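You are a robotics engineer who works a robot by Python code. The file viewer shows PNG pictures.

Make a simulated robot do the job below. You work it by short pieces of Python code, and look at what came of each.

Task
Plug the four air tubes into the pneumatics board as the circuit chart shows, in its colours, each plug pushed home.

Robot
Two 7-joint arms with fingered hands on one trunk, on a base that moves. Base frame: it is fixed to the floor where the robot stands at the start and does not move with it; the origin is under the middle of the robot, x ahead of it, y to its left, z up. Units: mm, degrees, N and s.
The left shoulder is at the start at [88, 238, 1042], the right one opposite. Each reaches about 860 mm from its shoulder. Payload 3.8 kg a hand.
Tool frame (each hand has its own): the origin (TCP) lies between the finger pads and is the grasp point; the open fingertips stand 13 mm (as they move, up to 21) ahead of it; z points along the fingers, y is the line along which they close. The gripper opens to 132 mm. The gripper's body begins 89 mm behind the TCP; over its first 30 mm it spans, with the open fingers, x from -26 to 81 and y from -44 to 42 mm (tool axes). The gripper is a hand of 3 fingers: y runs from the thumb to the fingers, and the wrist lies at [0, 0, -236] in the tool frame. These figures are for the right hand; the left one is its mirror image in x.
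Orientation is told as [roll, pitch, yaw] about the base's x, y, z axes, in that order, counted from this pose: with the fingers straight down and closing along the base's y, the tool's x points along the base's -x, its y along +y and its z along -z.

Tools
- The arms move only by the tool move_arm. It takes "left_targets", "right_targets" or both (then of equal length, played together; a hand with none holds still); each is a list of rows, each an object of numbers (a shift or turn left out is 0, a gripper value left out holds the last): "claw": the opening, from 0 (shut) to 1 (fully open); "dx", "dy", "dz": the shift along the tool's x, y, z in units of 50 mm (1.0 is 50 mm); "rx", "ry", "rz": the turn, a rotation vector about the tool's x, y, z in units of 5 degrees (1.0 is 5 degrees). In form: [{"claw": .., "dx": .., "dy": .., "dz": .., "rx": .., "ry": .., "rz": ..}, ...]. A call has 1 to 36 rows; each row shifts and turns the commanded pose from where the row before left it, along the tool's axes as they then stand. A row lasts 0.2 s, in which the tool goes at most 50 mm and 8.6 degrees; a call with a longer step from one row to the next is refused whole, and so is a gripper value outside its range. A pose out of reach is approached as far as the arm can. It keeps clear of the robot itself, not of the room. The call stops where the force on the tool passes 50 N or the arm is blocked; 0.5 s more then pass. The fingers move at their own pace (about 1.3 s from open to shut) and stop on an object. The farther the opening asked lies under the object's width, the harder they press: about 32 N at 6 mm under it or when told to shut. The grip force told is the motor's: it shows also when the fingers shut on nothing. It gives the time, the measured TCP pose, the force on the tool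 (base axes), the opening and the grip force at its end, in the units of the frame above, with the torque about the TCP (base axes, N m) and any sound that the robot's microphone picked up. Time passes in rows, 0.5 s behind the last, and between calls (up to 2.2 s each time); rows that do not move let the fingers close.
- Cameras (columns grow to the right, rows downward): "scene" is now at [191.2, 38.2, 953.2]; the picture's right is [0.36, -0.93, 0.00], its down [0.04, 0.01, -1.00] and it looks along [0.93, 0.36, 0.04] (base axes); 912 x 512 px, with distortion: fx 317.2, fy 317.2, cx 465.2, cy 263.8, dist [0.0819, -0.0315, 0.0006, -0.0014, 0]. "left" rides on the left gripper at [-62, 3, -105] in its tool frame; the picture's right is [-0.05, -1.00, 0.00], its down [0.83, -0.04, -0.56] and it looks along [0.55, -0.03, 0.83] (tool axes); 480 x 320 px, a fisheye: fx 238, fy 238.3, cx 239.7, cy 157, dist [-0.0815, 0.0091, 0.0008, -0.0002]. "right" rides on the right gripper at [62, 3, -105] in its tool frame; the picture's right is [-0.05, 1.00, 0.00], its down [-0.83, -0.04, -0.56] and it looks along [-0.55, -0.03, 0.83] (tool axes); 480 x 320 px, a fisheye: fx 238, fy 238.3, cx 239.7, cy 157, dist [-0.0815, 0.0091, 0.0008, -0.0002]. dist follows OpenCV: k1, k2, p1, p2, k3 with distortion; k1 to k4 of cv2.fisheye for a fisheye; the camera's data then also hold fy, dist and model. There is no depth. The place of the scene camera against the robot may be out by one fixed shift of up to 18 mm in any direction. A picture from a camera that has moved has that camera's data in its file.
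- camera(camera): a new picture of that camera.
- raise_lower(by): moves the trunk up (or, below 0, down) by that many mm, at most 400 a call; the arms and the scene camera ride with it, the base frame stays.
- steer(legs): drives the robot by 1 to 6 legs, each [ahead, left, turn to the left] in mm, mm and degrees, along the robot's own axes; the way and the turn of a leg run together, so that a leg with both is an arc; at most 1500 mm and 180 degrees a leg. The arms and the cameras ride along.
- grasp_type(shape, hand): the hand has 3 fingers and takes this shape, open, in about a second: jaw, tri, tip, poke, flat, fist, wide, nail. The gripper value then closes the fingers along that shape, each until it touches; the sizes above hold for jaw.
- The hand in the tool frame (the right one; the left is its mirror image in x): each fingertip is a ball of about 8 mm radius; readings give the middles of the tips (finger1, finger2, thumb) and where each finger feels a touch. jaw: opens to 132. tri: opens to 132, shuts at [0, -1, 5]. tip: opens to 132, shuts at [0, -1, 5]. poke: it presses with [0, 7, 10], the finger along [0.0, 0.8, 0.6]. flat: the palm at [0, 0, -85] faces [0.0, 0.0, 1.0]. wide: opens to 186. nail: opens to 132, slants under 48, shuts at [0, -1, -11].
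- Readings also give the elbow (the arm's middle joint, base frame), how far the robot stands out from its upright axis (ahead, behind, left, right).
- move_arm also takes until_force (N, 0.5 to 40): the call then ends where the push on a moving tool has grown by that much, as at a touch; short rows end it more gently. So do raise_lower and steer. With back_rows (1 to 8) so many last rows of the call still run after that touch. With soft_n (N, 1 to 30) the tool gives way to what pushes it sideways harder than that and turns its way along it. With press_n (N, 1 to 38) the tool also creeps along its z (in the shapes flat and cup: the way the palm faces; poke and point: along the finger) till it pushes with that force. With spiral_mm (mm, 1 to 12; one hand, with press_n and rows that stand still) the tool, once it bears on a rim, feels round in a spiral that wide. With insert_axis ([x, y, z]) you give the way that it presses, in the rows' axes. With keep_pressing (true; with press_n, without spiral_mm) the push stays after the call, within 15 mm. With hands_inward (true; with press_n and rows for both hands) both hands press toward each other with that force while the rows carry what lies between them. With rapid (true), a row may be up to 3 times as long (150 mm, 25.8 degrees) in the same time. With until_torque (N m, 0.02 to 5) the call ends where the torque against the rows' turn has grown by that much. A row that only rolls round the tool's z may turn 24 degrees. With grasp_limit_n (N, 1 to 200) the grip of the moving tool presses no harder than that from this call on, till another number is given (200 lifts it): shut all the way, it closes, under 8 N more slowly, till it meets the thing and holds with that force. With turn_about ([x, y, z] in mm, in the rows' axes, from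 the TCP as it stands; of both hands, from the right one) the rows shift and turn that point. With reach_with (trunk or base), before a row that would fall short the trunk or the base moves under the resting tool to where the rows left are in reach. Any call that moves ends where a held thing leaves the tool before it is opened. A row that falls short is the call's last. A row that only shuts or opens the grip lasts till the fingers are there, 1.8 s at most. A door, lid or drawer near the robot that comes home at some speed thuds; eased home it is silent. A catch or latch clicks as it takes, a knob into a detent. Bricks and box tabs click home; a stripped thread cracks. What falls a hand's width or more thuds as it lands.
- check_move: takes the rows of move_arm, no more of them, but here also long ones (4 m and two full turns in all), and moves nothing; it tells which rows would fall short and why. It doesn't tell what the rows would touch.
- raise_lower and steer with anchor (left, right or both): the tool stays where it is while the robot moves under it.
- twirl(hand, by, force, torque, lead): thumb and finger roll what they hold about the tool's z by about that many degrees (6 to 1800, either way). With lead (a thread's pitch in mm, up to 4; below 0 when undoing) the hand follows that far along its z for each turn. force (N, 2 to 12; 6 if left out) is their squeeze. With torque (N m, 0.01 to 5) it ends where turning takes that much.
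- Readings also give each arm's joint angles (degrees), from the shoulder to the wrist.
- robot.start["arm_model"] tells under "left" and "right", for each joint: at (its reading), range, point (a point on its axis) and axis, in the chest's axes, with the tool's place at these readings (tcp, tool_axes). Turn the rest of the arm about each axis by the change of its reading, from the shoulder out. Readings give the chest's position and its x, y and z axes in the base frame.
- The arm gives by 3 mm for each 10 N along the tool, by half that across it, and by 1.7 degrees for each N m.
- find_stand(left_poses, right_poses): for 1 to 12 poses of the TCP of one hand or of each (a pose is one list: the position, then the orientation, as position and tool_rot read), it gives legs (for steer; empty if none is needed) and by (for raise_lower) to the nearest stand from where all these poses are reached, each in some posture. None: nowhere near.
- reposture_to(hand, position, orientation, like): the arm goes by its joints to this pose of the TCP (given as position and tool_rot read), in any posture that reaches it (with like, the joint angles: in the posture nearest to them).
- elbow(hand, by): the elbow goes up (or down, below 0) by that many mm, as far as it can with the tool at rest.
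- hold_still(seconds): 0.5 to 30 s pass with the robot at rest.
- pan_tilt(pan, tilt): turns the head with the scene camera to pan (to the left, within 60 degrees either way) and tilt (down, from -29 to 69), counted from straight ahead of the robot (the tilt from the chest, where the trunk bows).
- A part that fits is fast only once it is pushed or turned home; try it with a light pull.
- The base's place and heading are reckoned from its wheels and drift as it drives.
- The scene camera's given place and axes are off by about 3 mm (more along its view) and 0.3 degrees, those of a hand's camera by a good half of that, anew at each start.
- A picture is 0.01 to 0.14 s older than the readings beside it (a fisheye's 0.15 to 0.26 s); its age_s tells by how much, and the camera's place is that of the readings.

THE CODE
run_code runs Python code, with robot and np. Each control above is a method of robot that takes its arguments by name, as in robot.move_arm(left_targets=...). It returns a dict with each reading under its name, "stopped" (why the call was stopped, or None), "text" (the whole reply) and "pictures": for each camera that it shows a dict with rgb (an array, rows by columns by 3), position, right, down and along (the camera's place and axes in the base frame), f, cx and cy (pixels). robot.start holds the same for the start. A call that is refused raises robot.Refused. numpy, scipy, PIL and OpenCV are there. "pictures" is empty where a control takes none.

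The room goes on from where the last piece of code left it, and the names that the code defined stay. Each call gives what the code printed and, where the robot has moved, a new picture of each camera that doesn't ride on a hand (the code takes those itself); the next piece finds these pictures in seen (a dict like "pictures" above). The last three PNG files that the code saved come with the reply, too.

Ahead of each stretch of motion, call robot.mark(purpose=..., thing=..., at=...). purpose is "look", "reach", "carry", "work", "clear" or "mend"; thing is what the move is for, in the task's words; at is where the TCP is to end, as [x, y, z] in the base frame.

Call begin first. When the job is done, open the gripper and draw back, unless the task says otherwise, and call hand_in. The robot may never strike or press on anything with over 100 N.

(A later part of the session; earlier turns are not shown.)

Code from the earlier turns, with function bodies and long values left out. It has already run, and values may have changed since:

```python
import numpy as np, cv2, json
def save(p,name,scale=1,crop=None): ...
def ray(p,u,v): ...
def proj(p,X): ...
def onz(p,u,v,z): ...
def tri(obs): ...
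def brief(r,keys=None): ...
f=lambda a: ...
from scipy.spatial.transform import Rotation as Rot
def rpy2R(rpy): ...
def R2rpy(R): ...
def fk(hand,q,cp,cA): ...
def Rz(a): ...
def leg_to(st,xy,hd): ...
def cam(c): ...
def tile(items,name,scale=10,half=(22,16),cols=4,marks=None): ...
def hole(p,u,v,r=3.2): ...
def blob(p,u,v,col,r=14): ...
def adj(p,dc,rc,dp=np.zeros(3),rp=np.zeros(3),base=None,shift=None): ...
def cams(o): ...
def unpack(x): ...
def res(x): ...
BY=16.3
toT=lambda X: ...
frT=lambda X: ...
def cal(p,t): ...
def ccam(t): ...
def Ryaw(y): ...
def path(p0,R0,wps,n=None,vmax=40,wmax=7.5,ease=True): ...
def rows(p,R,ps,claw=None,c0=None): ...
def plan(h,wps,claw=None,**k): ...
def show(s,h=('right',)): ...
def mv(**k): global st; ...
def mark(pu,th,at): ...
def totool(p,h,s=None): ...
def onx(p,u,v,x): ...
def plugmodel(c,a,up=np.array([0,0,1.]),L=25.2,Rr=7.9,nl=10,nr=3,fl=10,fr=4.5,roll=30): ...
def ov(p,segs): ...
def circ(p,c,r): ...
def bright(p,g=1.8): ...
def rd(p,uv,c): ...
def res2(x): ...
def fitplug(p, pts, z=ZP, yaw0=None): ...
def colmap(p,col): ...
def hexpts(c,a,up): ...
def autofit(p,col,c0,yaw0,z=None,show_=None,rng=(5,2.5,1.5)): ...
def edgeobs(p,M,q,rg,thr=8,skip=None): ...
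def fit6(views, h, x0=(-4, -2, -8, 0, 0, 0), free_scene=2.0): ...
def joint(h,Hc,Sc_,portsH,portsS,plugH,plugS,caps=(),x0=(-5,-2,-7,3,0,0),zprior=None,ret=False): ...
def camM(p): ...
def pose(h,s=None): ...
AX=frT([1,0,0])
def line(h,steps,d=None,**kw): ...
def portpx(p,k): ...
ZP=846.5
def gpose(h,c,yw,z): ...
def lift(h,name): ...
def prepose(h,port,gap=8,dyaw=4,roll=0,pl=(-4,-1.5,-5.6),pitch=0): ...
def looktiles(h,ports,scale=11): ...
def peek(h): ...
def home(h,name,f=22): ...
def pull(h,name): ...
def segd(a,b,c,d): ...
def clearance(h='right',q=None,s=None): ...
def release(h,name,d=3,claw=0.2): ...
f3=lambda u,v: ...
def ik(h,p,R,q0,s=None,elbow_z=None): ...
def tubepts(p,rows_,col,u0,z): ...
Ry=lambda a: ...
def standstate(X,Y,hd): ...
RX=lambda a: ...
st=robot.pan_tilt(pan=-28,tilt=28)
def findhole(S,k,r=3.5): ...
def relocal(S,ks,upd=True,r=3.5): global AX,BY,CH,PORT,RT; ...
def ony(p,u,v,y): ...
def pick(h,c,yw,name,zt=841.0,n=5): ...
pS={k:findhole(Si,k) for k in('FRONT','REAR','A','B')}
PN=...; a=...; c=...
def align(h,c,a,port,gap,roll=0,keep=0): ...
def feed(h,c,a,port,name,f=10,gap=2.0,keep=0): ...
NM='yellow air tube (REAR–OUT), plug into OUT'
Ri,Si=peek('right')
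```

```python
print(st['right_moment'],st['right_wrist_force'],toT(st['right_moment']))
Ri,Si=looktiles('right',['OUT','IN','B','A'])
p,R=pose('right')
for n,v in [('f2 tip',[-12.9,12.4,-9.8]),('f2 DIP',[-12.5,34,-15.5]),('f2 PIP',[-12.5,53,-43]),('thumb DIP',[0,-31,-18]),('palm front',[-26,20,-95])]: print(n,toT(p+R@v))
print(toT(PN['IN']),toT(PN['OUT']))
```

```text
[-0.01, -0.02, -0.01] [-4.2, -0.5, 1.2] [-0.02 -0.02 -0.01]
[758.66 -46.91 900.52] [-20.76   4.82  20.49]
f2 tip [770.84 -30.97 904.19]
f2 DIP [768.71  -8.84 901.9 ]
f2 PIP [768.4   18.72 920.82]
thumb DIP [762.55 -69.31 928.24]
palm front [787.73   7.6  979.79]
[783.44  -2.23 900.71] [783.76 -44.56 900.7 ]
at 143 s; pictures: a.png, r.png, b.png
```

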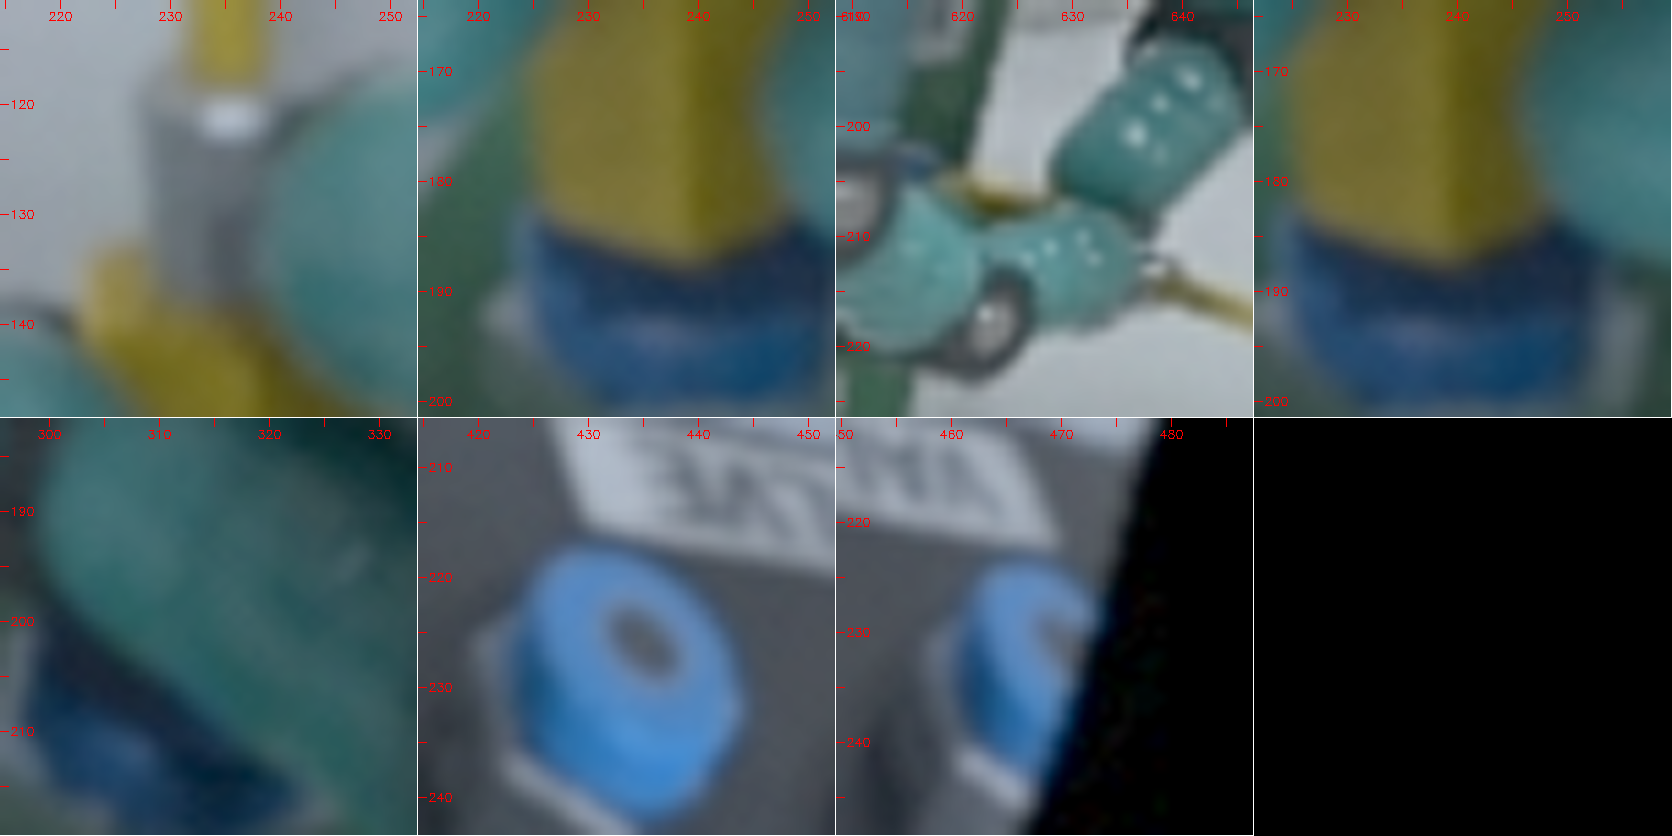

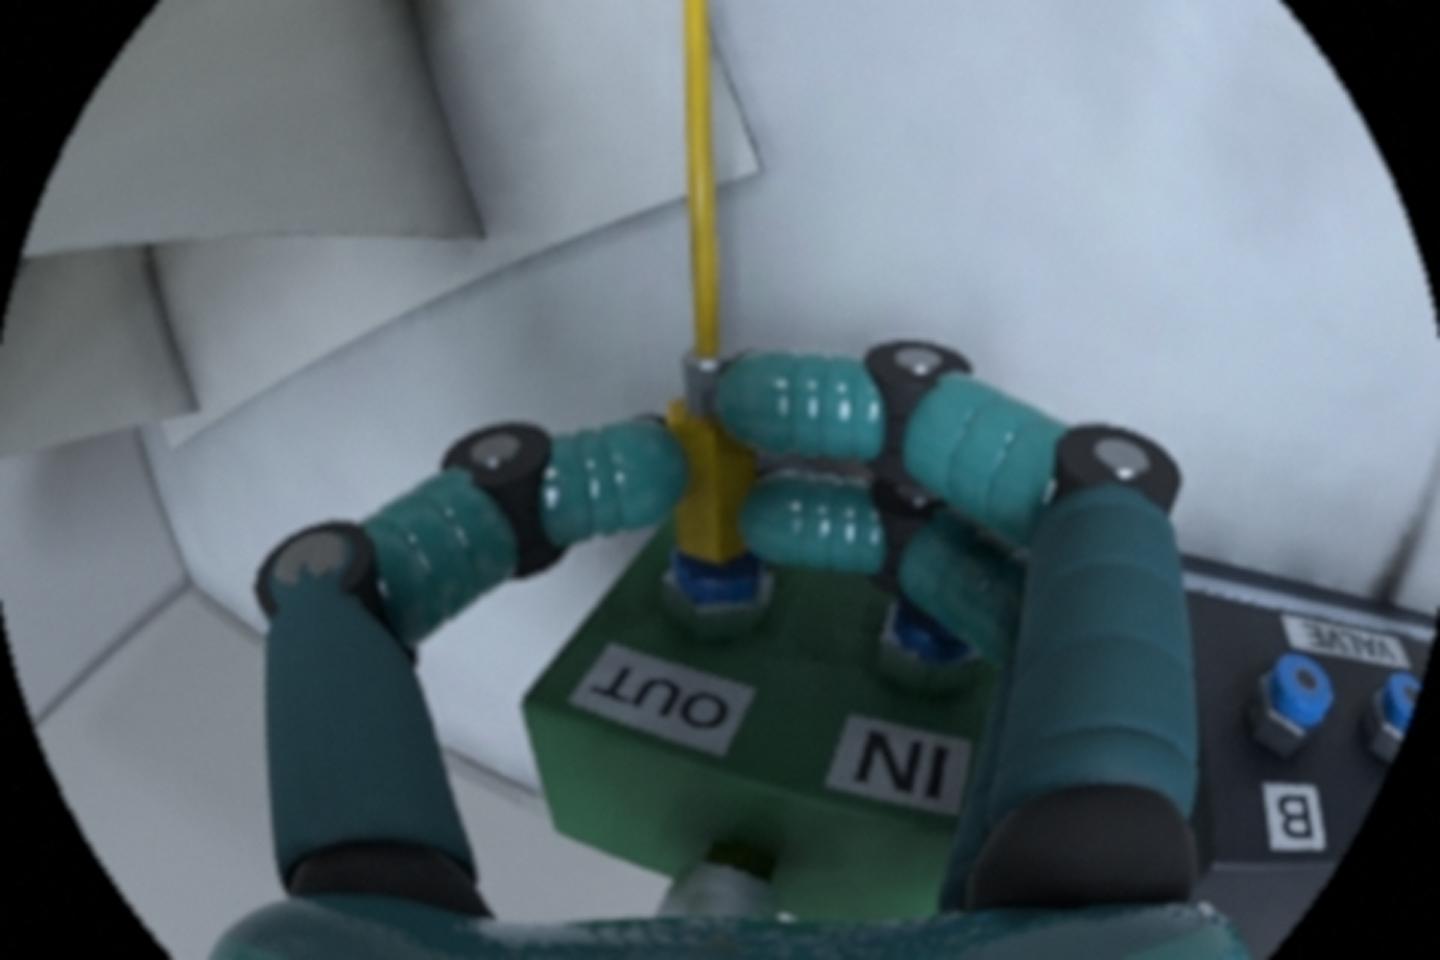

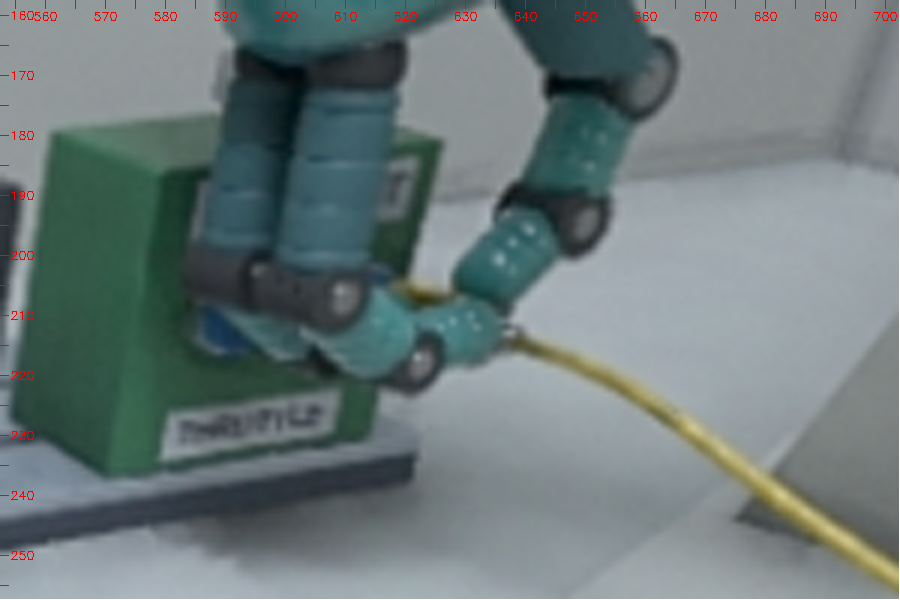

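```python
pS={k:findhole(Si,k) for k in('FRONT','REAR','A','B')}
c,a,PN2,x=joint('right',Ri,Si,{'B':(434.7,226),'A':(470.3,230.3)},pS,
 {(1,90):(240,187.7),(1,150):(225.5,183.5),(-1,90):(237.5,143.5),(-1,210):(223,133.3),(-1,150):(222,140),'fer':(235.3,118.7)},
 {'fer':(637.5,213)},
 [((305.3,119.3),(623.2,217.7)),((374,152),(610.3,206.7)),((164.7,149.7),(650,193.7))],zprior=(-4.5,1.0))
print('OUT',toT(PN2['OUT']),'tip',toT(c+a*22.5))
def ring(X,r,n=24): return np.array([X+r*(frT([0,1,0])*np.cos(t)+np.array([0,0,1])*np.sin(t)) for t in np.linspace(0,2*np.pi,n+1)])
tile([(bright(Ri,1.7),238,180,ov(Ri,[ring(PN2['OUT'],8.3),ring(PN2['OUT'],3),ring(PN2['OUT']+AX*5,8.3)])),(bright(Ri,1.7),238,180,ov(Ri,[ring(PN['OUT'],8.3),ring(PN['OUT'],3),ring(PN['OUT']+AX*5,8.3)]))],'a.png',12,(30,35),2)
```

```text
cost 4.4 n 53 plug(tool) [-4.5   1.01 -5.88  0.75 -2.77  2.74] sd [0.65 0.27 0.9  0.85 1.16 1.97] 
 board [-0.73 -0.57  1.19  0.09] [0.59 1.13 0.82 0.3 ] scene [-1.15 -0.05  1.37 -0.02 -0.02 -0.04] scale,fer [0.07 8.74]
 plug T [763.35 -43.55 905.27] axis T [ 1.    0.08 -0.03] yaw 4.4 pitch -2.0
 caps tool [array([ 20.3,  31.3, -15.2]), array([ 21. ,  50.8, -43.7]), array([ 10.3, -30.7, -18.6])]
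OUT [781.01 -42.87 901.89] tip [785.77 -41.84 904.49]
at 143 s; pictures: a.png
```

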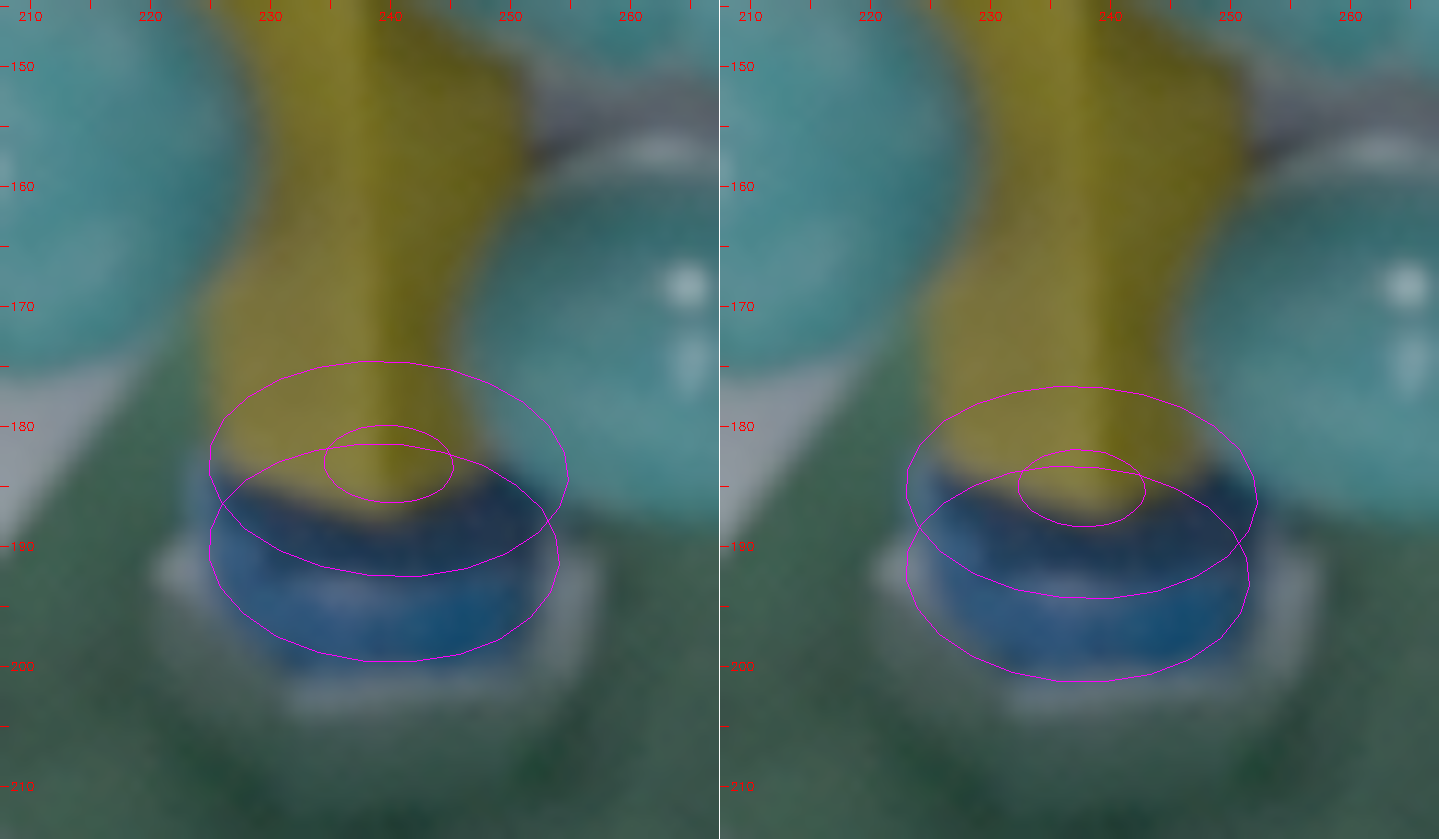

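```python
p,R=pose('right'); piv=c+a*20; Q=Rz(-1.0)@Ry(-3.7)
mark('work',NM,p+AX*4)
mv(right_targets=rows(p,R,path(p,R,[(piv+Q@(p-piv)-AX*1.0,Q@R)],n=3))+[dict(),dict(),dict()])
Ri,Si=peek('right')
```

```text
t 144.8 stopped None | base [92.8, 411.4, 24.7] chest [75.0, 401.4, 1184.5]
right T [756.8 -46.3 901.1] rpy [-20.8, 1.3, 19.5] F(T) [ -1.9   2.2 -13.1] open 2.0 grip 27.6 
   tips [[12.0, 9.1, -11.7], [-12.2, 11.2, -8.4], [-0.5, -11.4, -10.4]] q [73.2, 72.3, -76.4, 80.8, 76.2, -87.0, -58.6] elbowT [ 500.  -88. 1193.]
  > left_mean force: [0.28, -0.17, 0.02]
  > right_mean force: [-3.16, 0.77, -13.13]
  > right_touch: [[6.6, 4.8, -4.1], [-14.2, 6.7, -1.6], [-3.1, -6.8, -3.7]]
  > right joints allow a turn about the tool's z of: [230.0, -110.0]
[759.  -46.8 900.8] [-21.01   1.18  19.48]
at 145 s; pictures: scene, a.png
```

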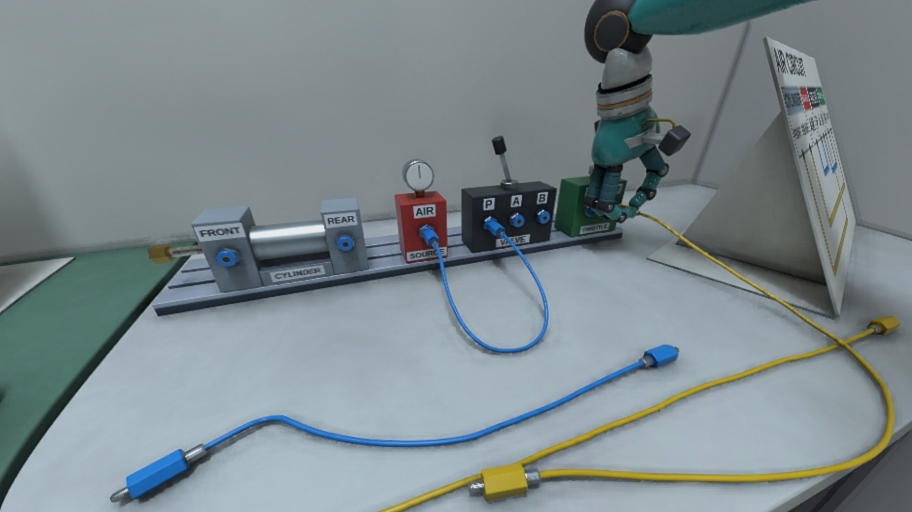

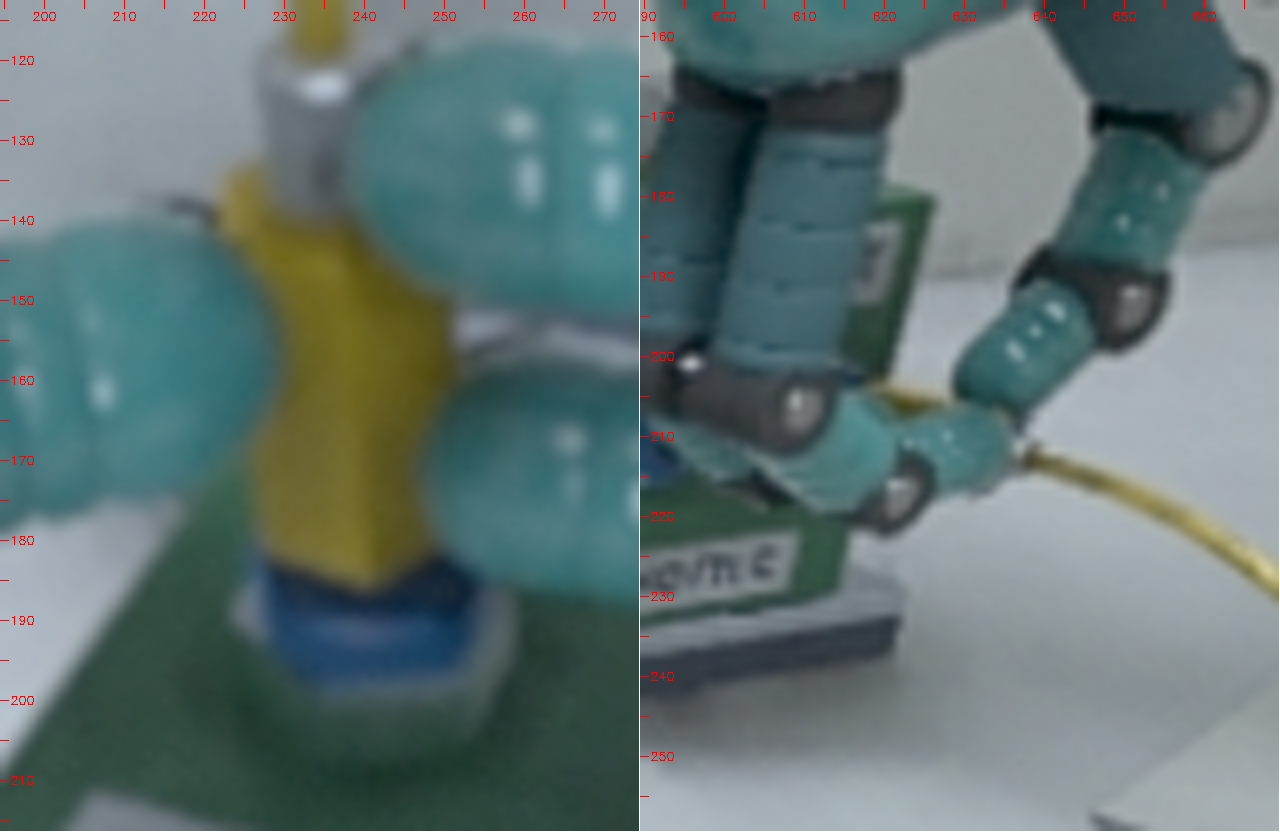

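```python
mv(right_targets=line('right',[1.5,2.0,0,0,0],d=np.array([0,0,-1.])))
print(st['right_moment'])
Ri,Si=peek('right')
```

```text
t 146.0 stopped None | base [92.8, 411.4, 24.7] chest [75.9, 400.7, 1185.6]
right T [757.5 -46.  899.8] rpy [-21.1, 1.0, 19.5] F(T) [-4.7  2.8 -6.1] open 1.9 grip 28.0 
   tips [[12.0, 9.1, -11.7], [-12.2, 11.2, -8.4], [-0.5, -11.4, -10.4]] q [73.0, 72.2, -76.4, 80.7, 75.9, -86.8, -58.5] elbowT [ 495.  -86. 1192.]
  > left_mean force: [-0.03, 0.13, 0.07]
  > right_mean force: [-6.03, 0.2, -5.7]
  > right_touch: [[8.0, 4.8, -4.2], [-13.9, 6.7, -2.7], [-2.5, -5.6, -3.7]]
  > right joints allow a turn about the tool's z of: [230.0, -110.0]
[-0.06, 0.11, 0.05]
[758.94 -46.66 901.05] [-21.12   0.83  19.41]
at 146 s; pictures: scene, a.png
```

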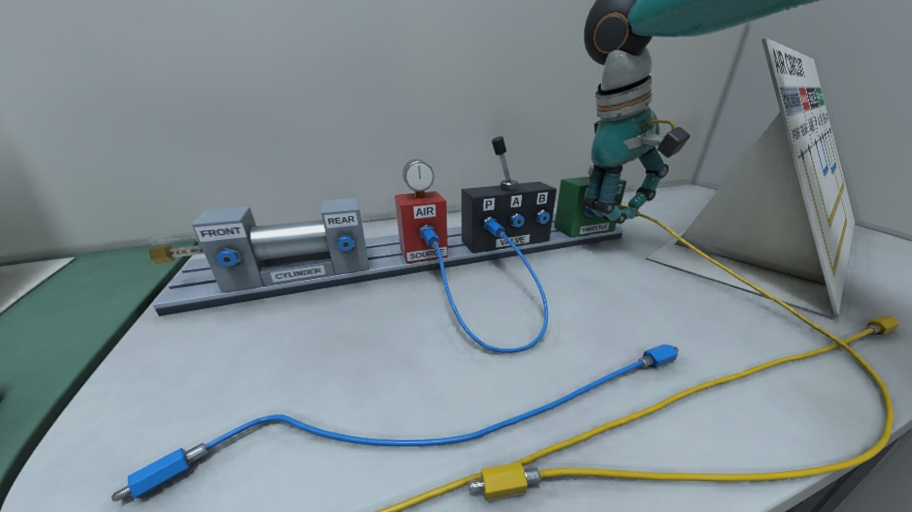

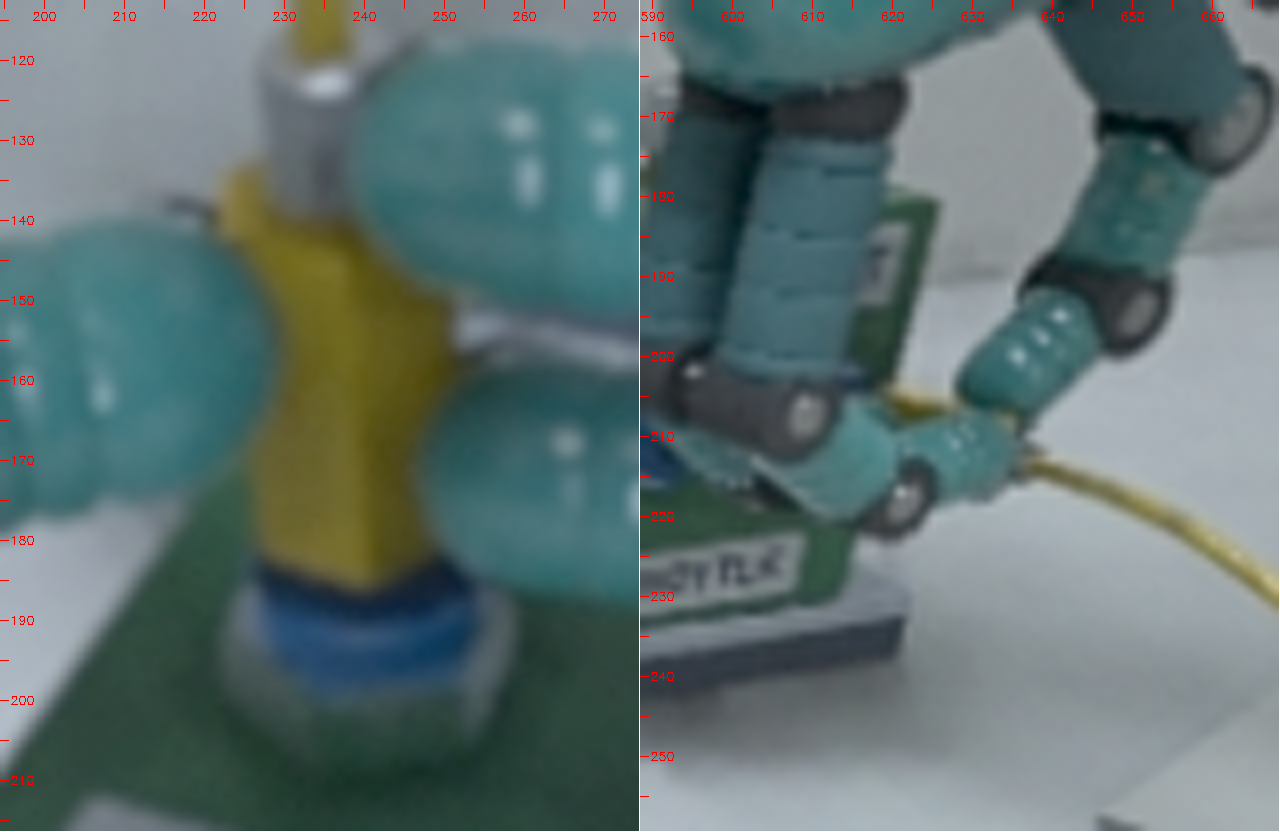

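```python
d=np.array([0,0,-5.])-AX*2
mv(right_targets=line('right',[.3,.35,.35,0,0,0],d=d))
print(st['right_moment'])
Ri,Si=peek('right')
```

```text
t 147.3 stopped None | base [92.8, 411.4, 24.7] chest [75.8, 400.8, 1185.6]
right T [757.6 -45.8 898.4] rpy [-21.2, 0.4, 19.4] F(T) [-0.6  0.4  1.6] open 2.7 grip 28.0 
   tips [[12.0, 9.1, -11.7], [-11.7, 12.5, -9.0], [-0.5, -11.4, -10.4]] q [72.6, 72.4, -76.3, 81.2, 75.5, -86.3, -57.9] elbowT [ 494.  -89. 1195.]
  > left_mean force: [-0.5, 0.3, 0.15]
  > right_mean force: [-2.14, -0.14, 0.66]
  > right_touch: [[10.0, 4.6, -4.4], [-11.2, 6.9, -3.5], [-0.7, -6.2, -3.9]]
  > right joints allow a turn about the tool's z of: [230.0, -110.0]
[0.0, -0.05, 0.0]
[760.02 -46.45 898.84] [-21.2    0.32  19.44]
at 147 s; pictures: scene, a.png
```

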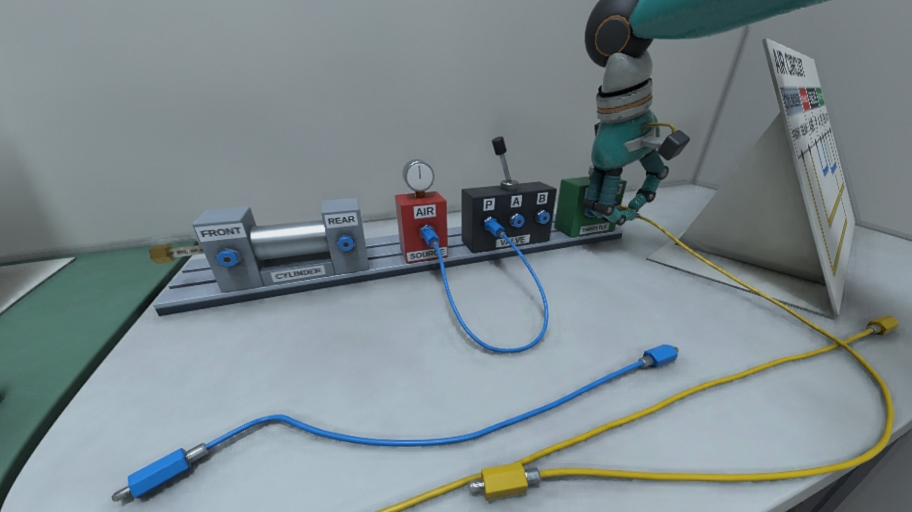

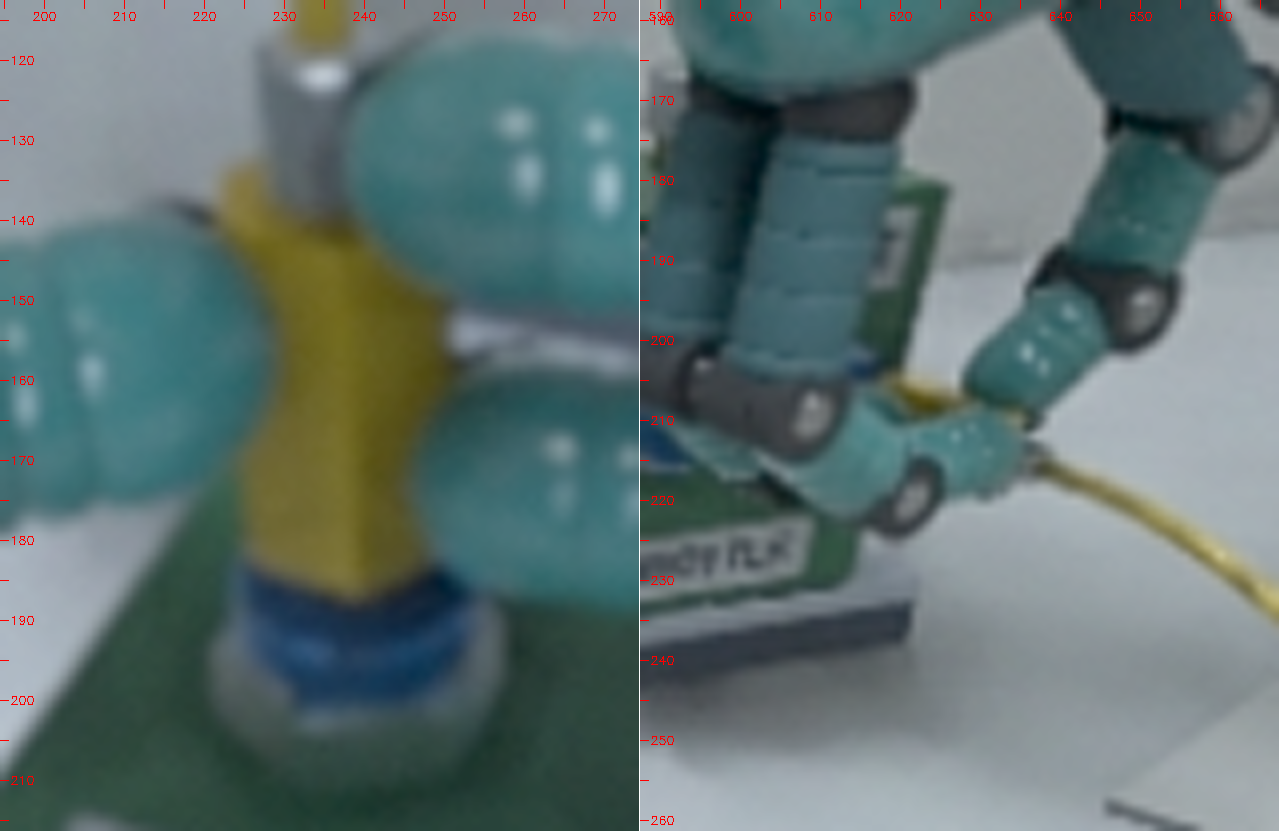

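```python
mv(right_targets=line('right',[2,2,1.5,1.5,0,0,0]),until_force=24)
print(toT(st['right_moment']),toT(st.get('right_mean force',[0,0,0])))
Ri,Si=peek('right')
```

```text
t 148.9 stopped None | base [92.8, 411.4, 24.7] chest [72.8, 402.2, 1185.7]
right T [759.6 -46.  897.1] rpy [-21.1, 0.9, 19.4] F(T) [-9.4  1.5 -0.3] open 2.6 grip 27.9 
   tips [[12.0, 9.1, -11.7], [-12.3, 11.9, -10.2], [-0.5, -11.4, -10.4]] q [72.8, 71.6, -76.3, 79.7, 75.6, -86.5, -58.7] elbowT [ 499.  -88. 1192.]
  > left_mean force: [-0.14, -0.32, 0.16]
  > right_mean force: [-11.35, -1.96, 0.66]
  > right_touch: [[10.2, 3.9, -5.4], [-9.1, 6.9, -4.4], [-0.3, -6.7, -4.6]]
  > right joints allow a turn about the tool's z of: [230.0, -110.0]
[ 0.04 -0.05  0.06] [-11.44   1.35   0.66]
[761.06 -46.1  897.89] [-21.11   0.59  19.4 ]
at 149 s; pictures: scene, a.png
```

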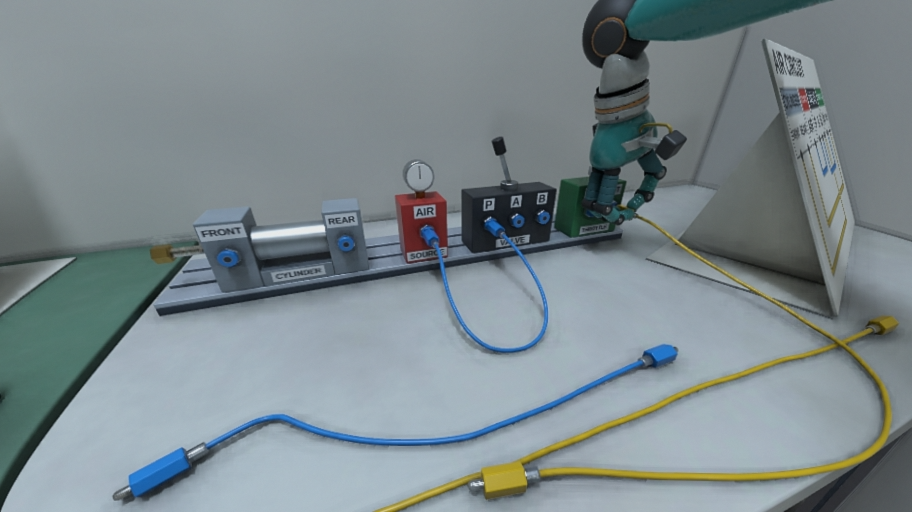

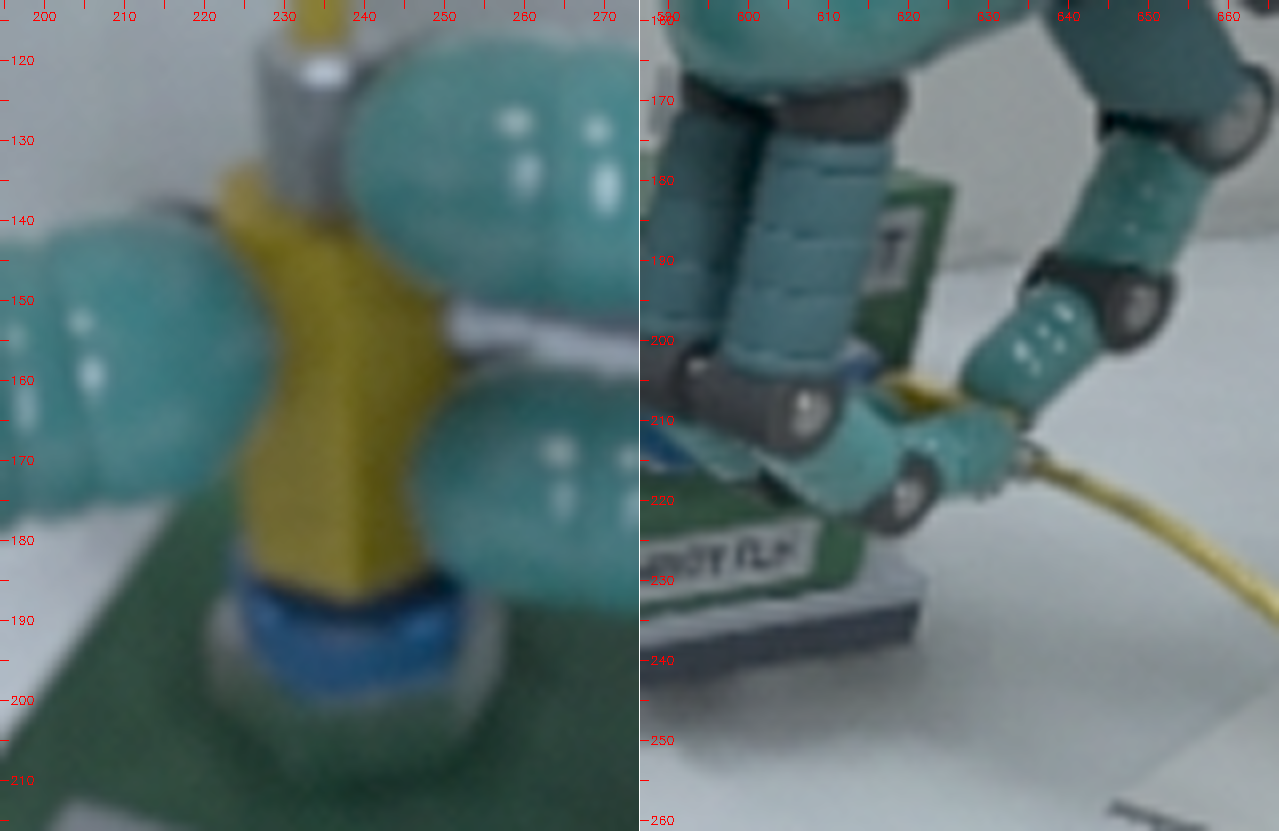

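```python
s=mv(right_targets=line('right',[1.5]*2+[1.0]*7+[0,0]),until_force=13)
print(toT(st['right_moment']))
Ri,Si=peek('right')
```

```text
t 151.1 stopped stopped in row 8 (right hand): the force on the tool changed by as much as was asked; the commanded pose now lies on the row's line, as far along as the tool got | base [93.0, 411.5, 24.7] chest [72.8, 402.3, 1185.7]
right T [762.3 -46.4 897.1] rpy [-21.1, 1.2, 19.2] F(T) [-5.6  0.3  3.3] open 3.2 grip 27.8 
   tips [[12.0, 9.1, -11.7], [-12.3, 11.9, -10.2], [-0.5, -11.4, -10.4]] q [72.8, 71.0, -76.1, 78.7, 75.7, -86.9, -59.1] elbowT [ 501.  -86. 1190.]
  > right_touch: [[10.8, 3.9, -5.7], [-9.2, 6.3, -4.4], [-0.7, -7.0, -5.3]]
  > right joints allow a turn about the tool's z of: [230.0, -110.0]
  > heard: snap
  > stopped in row 8 (right hand): the force on the tool changed by as much as was asked; the commanded pose now lies on the row's line, as far along as the tool got
[ 0.01 -0.07  0.01]
[761.46 -45.98 897.6 ] [-21.19   1.11  19.2 ]
at 151 s; pictures: scene, a.png
```

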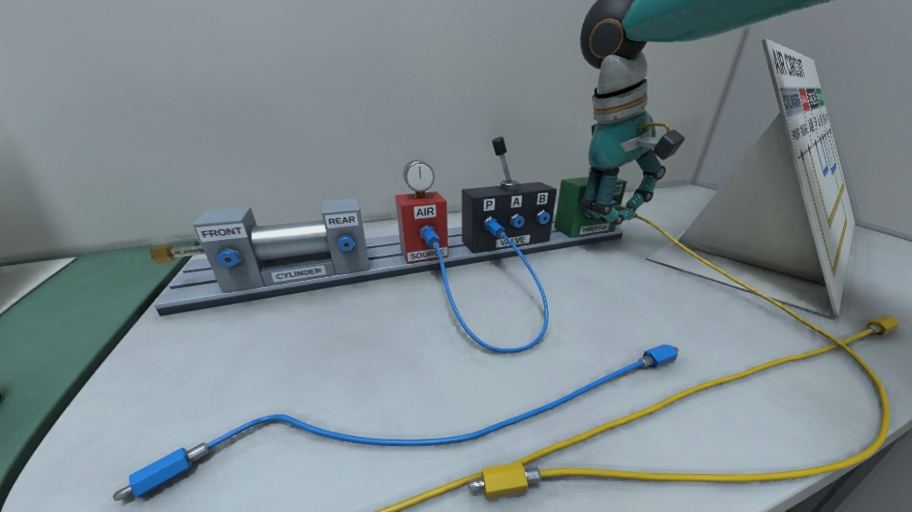

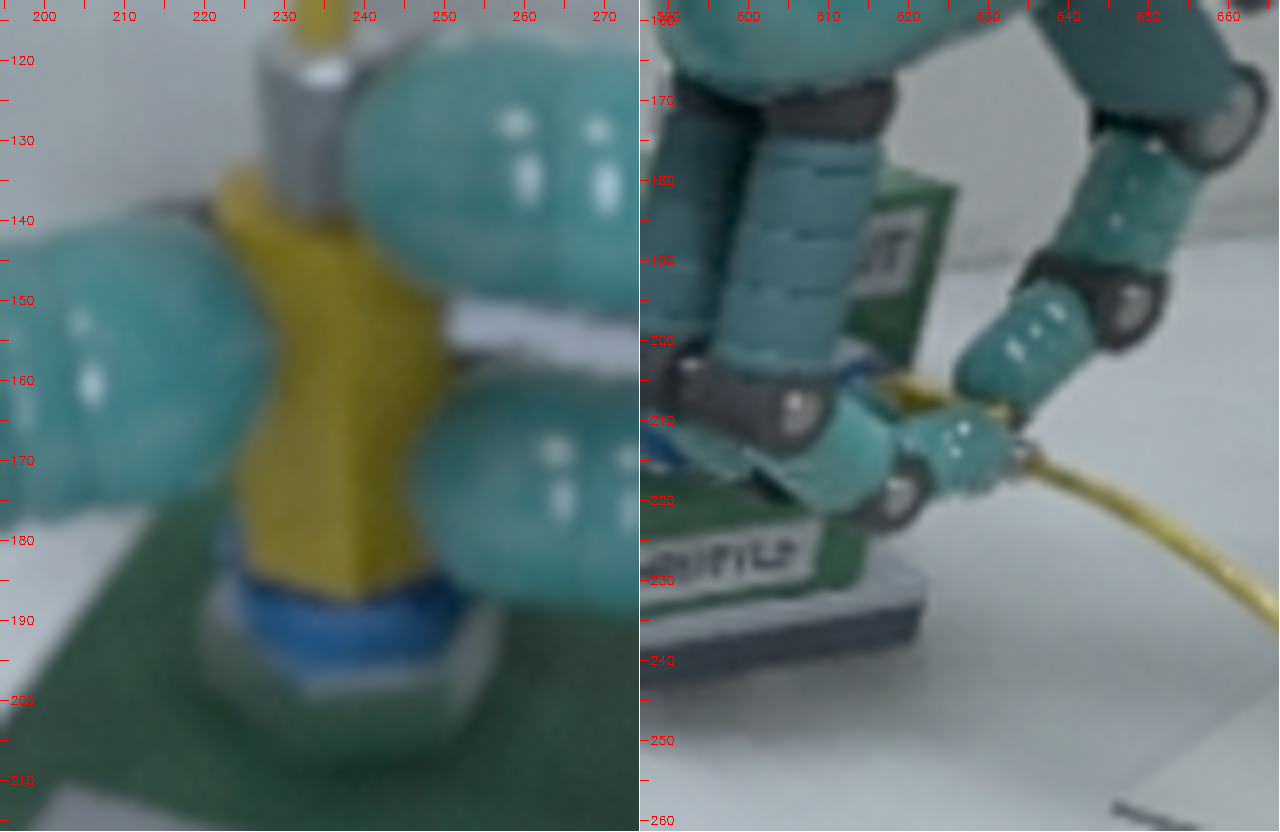

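```python
pull('right','yellow air tube (REAR–OUT) at OUT')
F=toT(st['right_mean force']); print(F); Ri,Si=peek('right')
n_=onz(Si,678,350,ZP); f_=onz(Si,643,362,ZP); y0=np.degrees(np.arctan2(*(n_-f_)[1::-1])); print(toT(n_),toT(f_),y0)
c,yw=autofit(Si,'b',onz(Si,661,355,ZP),y0,show_='b.png')
```

```text
t 152.3 stopped None | base [92.8, 411.4, 24.7] chest [76.3, 401.2, 1185.3]
right T [760.8 -45.4 901.1] rpy [-20.7, 1.0, 19.4] F(T) [  6.1   1.1 -11. ] open 1.7 grip 27.7 
   tips [[12.0, 9.1, -11.7], [-12.3, 12.1, -8.2], [-0.5, -11.4, -10.4]] q [72.8, 72.0, -75.7, 80.3, 75.9, -87.0, -58.7] elbowT [ 498.  -90. 1192.]
  > left_mean force: [0.47, -0.06, -0.12]
  > right_mean force: [5.18, 3.27, -11.59]
  > right_touch: [[8.6, 4.2, -5.4], [-14.0, 6.9, -3.0], [-3.0, -7.7, -3.8]]
  > right joints allow a turn about the tool's z of: [230.0, -110.0]
[  5.9    1.66 -11.59]
[762.69 -46.02 899.49] [-20.79   0.75  19.33]
[555.97  78.17 846.5 ] [554.39 120.69 846.5 ] -71.3407722664523
autofit n 25 rms 1.08 mean 0.53 T [559.15  98.32 846.5 ] yaw -97.2
at 152 s; pictures: scene, a.png, b.png
```

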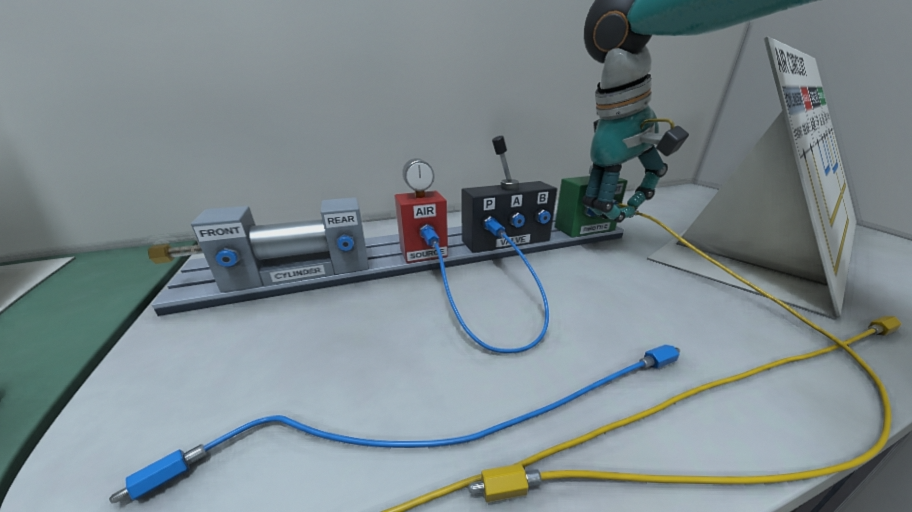

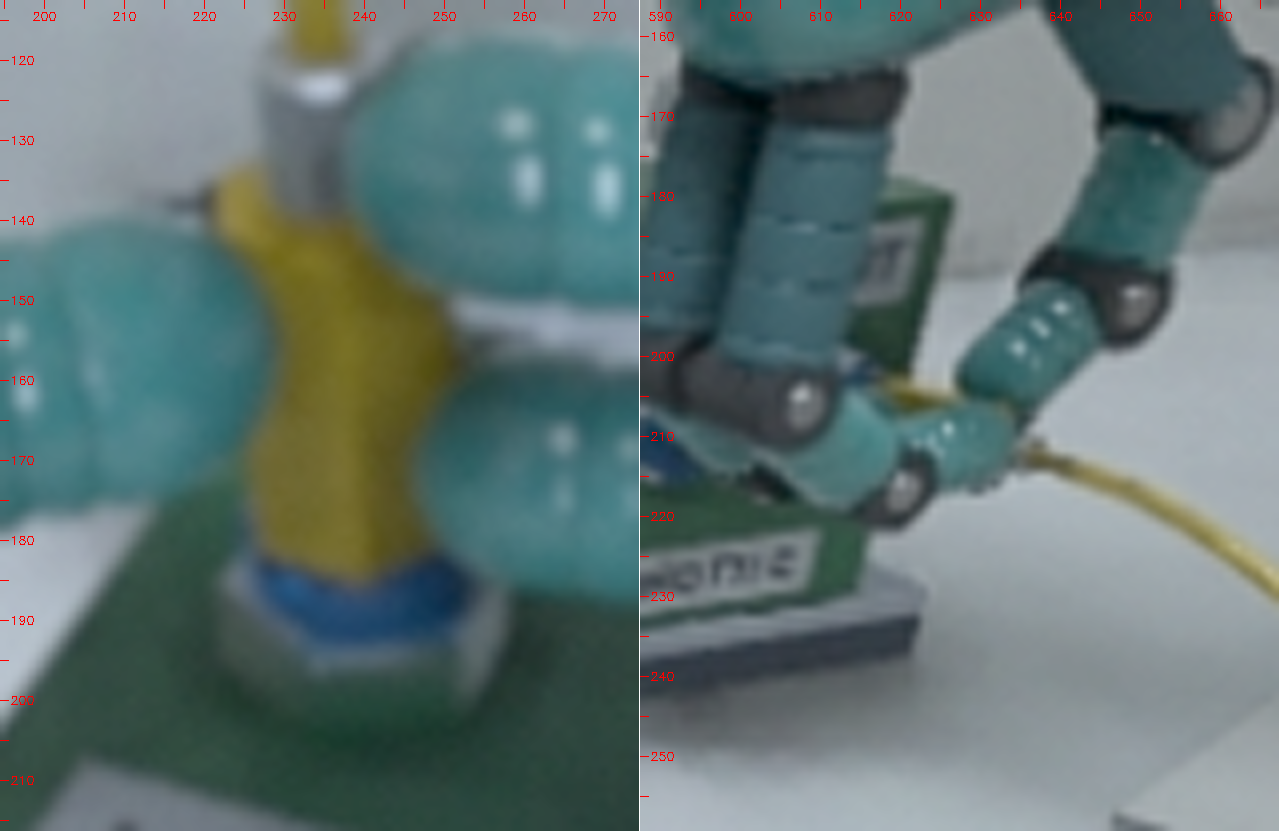

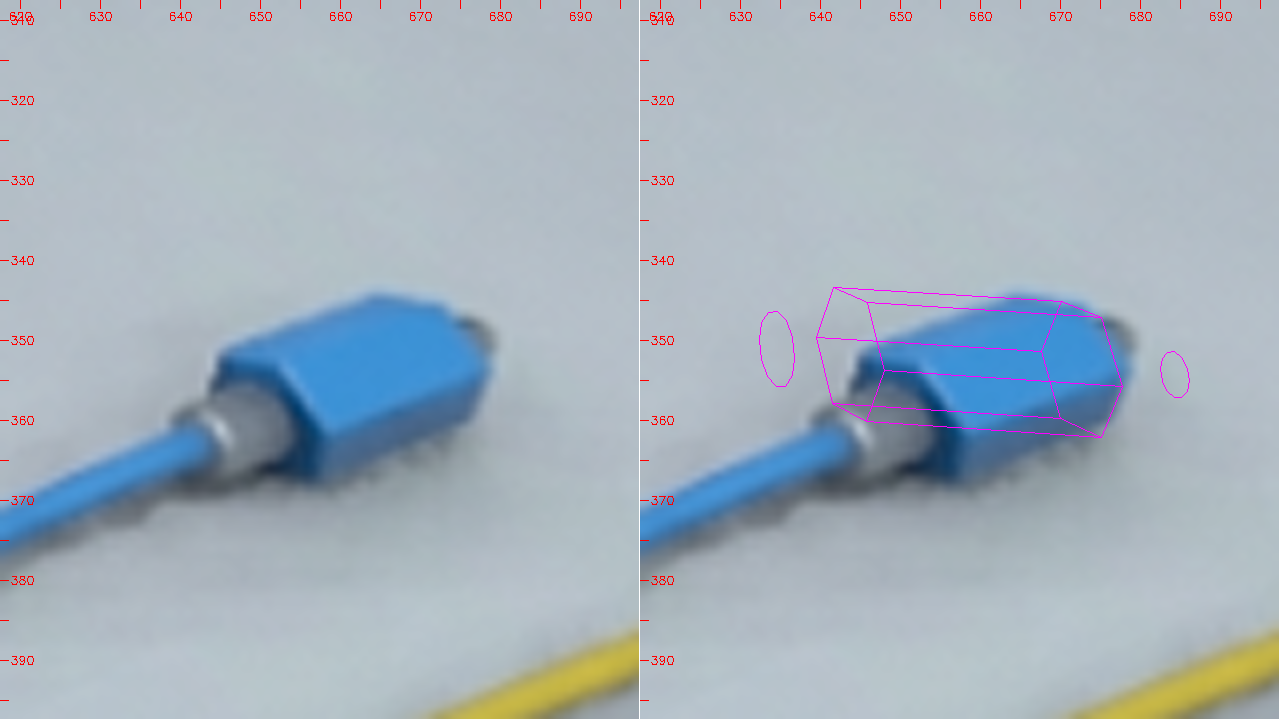

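```python
def release(h,name,claw=0.2):
    p,R=pose(h); mark('clear',name,p-R[:,2]*30-AX*10); F=np.array(st.get(h+'_mean force',st[h+'_wrist_force']))
    mv(**{h+'_targets':line(h,[0.5,0.5],d=F*0.55)+[dict(claw=claw)]})
release('right','yellow air tube (REAR–OUT)')
c=(n_+f_)/2; yw=y0
p,R=pose('right'); g,Rg=gpose('right',c,yw,878)
mark('reach','blue air tube (A–IN), right plug',g)
mv(right_targets=plan('right',[(p-R[:,2]*28-AX*10,R),(frT([690,30,950]),Ryaw(BY-15)),(g+[0,0,30]+AX*25,None),(g,Rg)],vmax=35)); print(clearance())
Rj=ccam('right'); save(Rj,'r.png',2)
```

```text
t 154.1 stopped None | base [92.8, 411.4, 24.7] chest [73.7, 402.6, 1185.9]
right T [762.1 -44.6 898.4] rpy [-20.8, 0.6, 19.3] F(T) [0.4 0.1 0. ] open 27.2 grip 0.1 
   tips [[12.2, 22.0, -10.1], [-12.2, 21.6, -10.2], [1.0, -21.8, -11.7]] q [72.6, 71.4, -75.7, 79.5, 75.5, -86.6, -58.6] elbowT [ 500.  -86. 1191.]
  > right joints allow a turn about the tool's z of: [230.0, -110.0]
t 158.6 stopped None | base [92.8, 411.4, 24.7] chest [73.7, 402.6, 1185.9]
right T [554.  103.1 879.6] rpy [0.1, 0.0, -71.3] F(T) [-0.   0.3  0.3] open 27.3 grip 0.1 
   tips [[11.5, 21.3, -10.9], [-12.2, 21.6, -10.2], [1.0, -21.8, -11.7]] q [59.6, 88.1, -69.3, 132.0, 80.7, -72.5, 65.7] elbowT [ 420. -147. 1211.]
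  > right joints allow a turn about the tool's z of: [100.0, -240.0]
(array([286., 195., 211.]), array([ 257.,  133., 1191.]), array([ 420., -146., 1211.]), array([ 554.,  104., 1116.]))
at 159 s; pictures: scene, r.png
```

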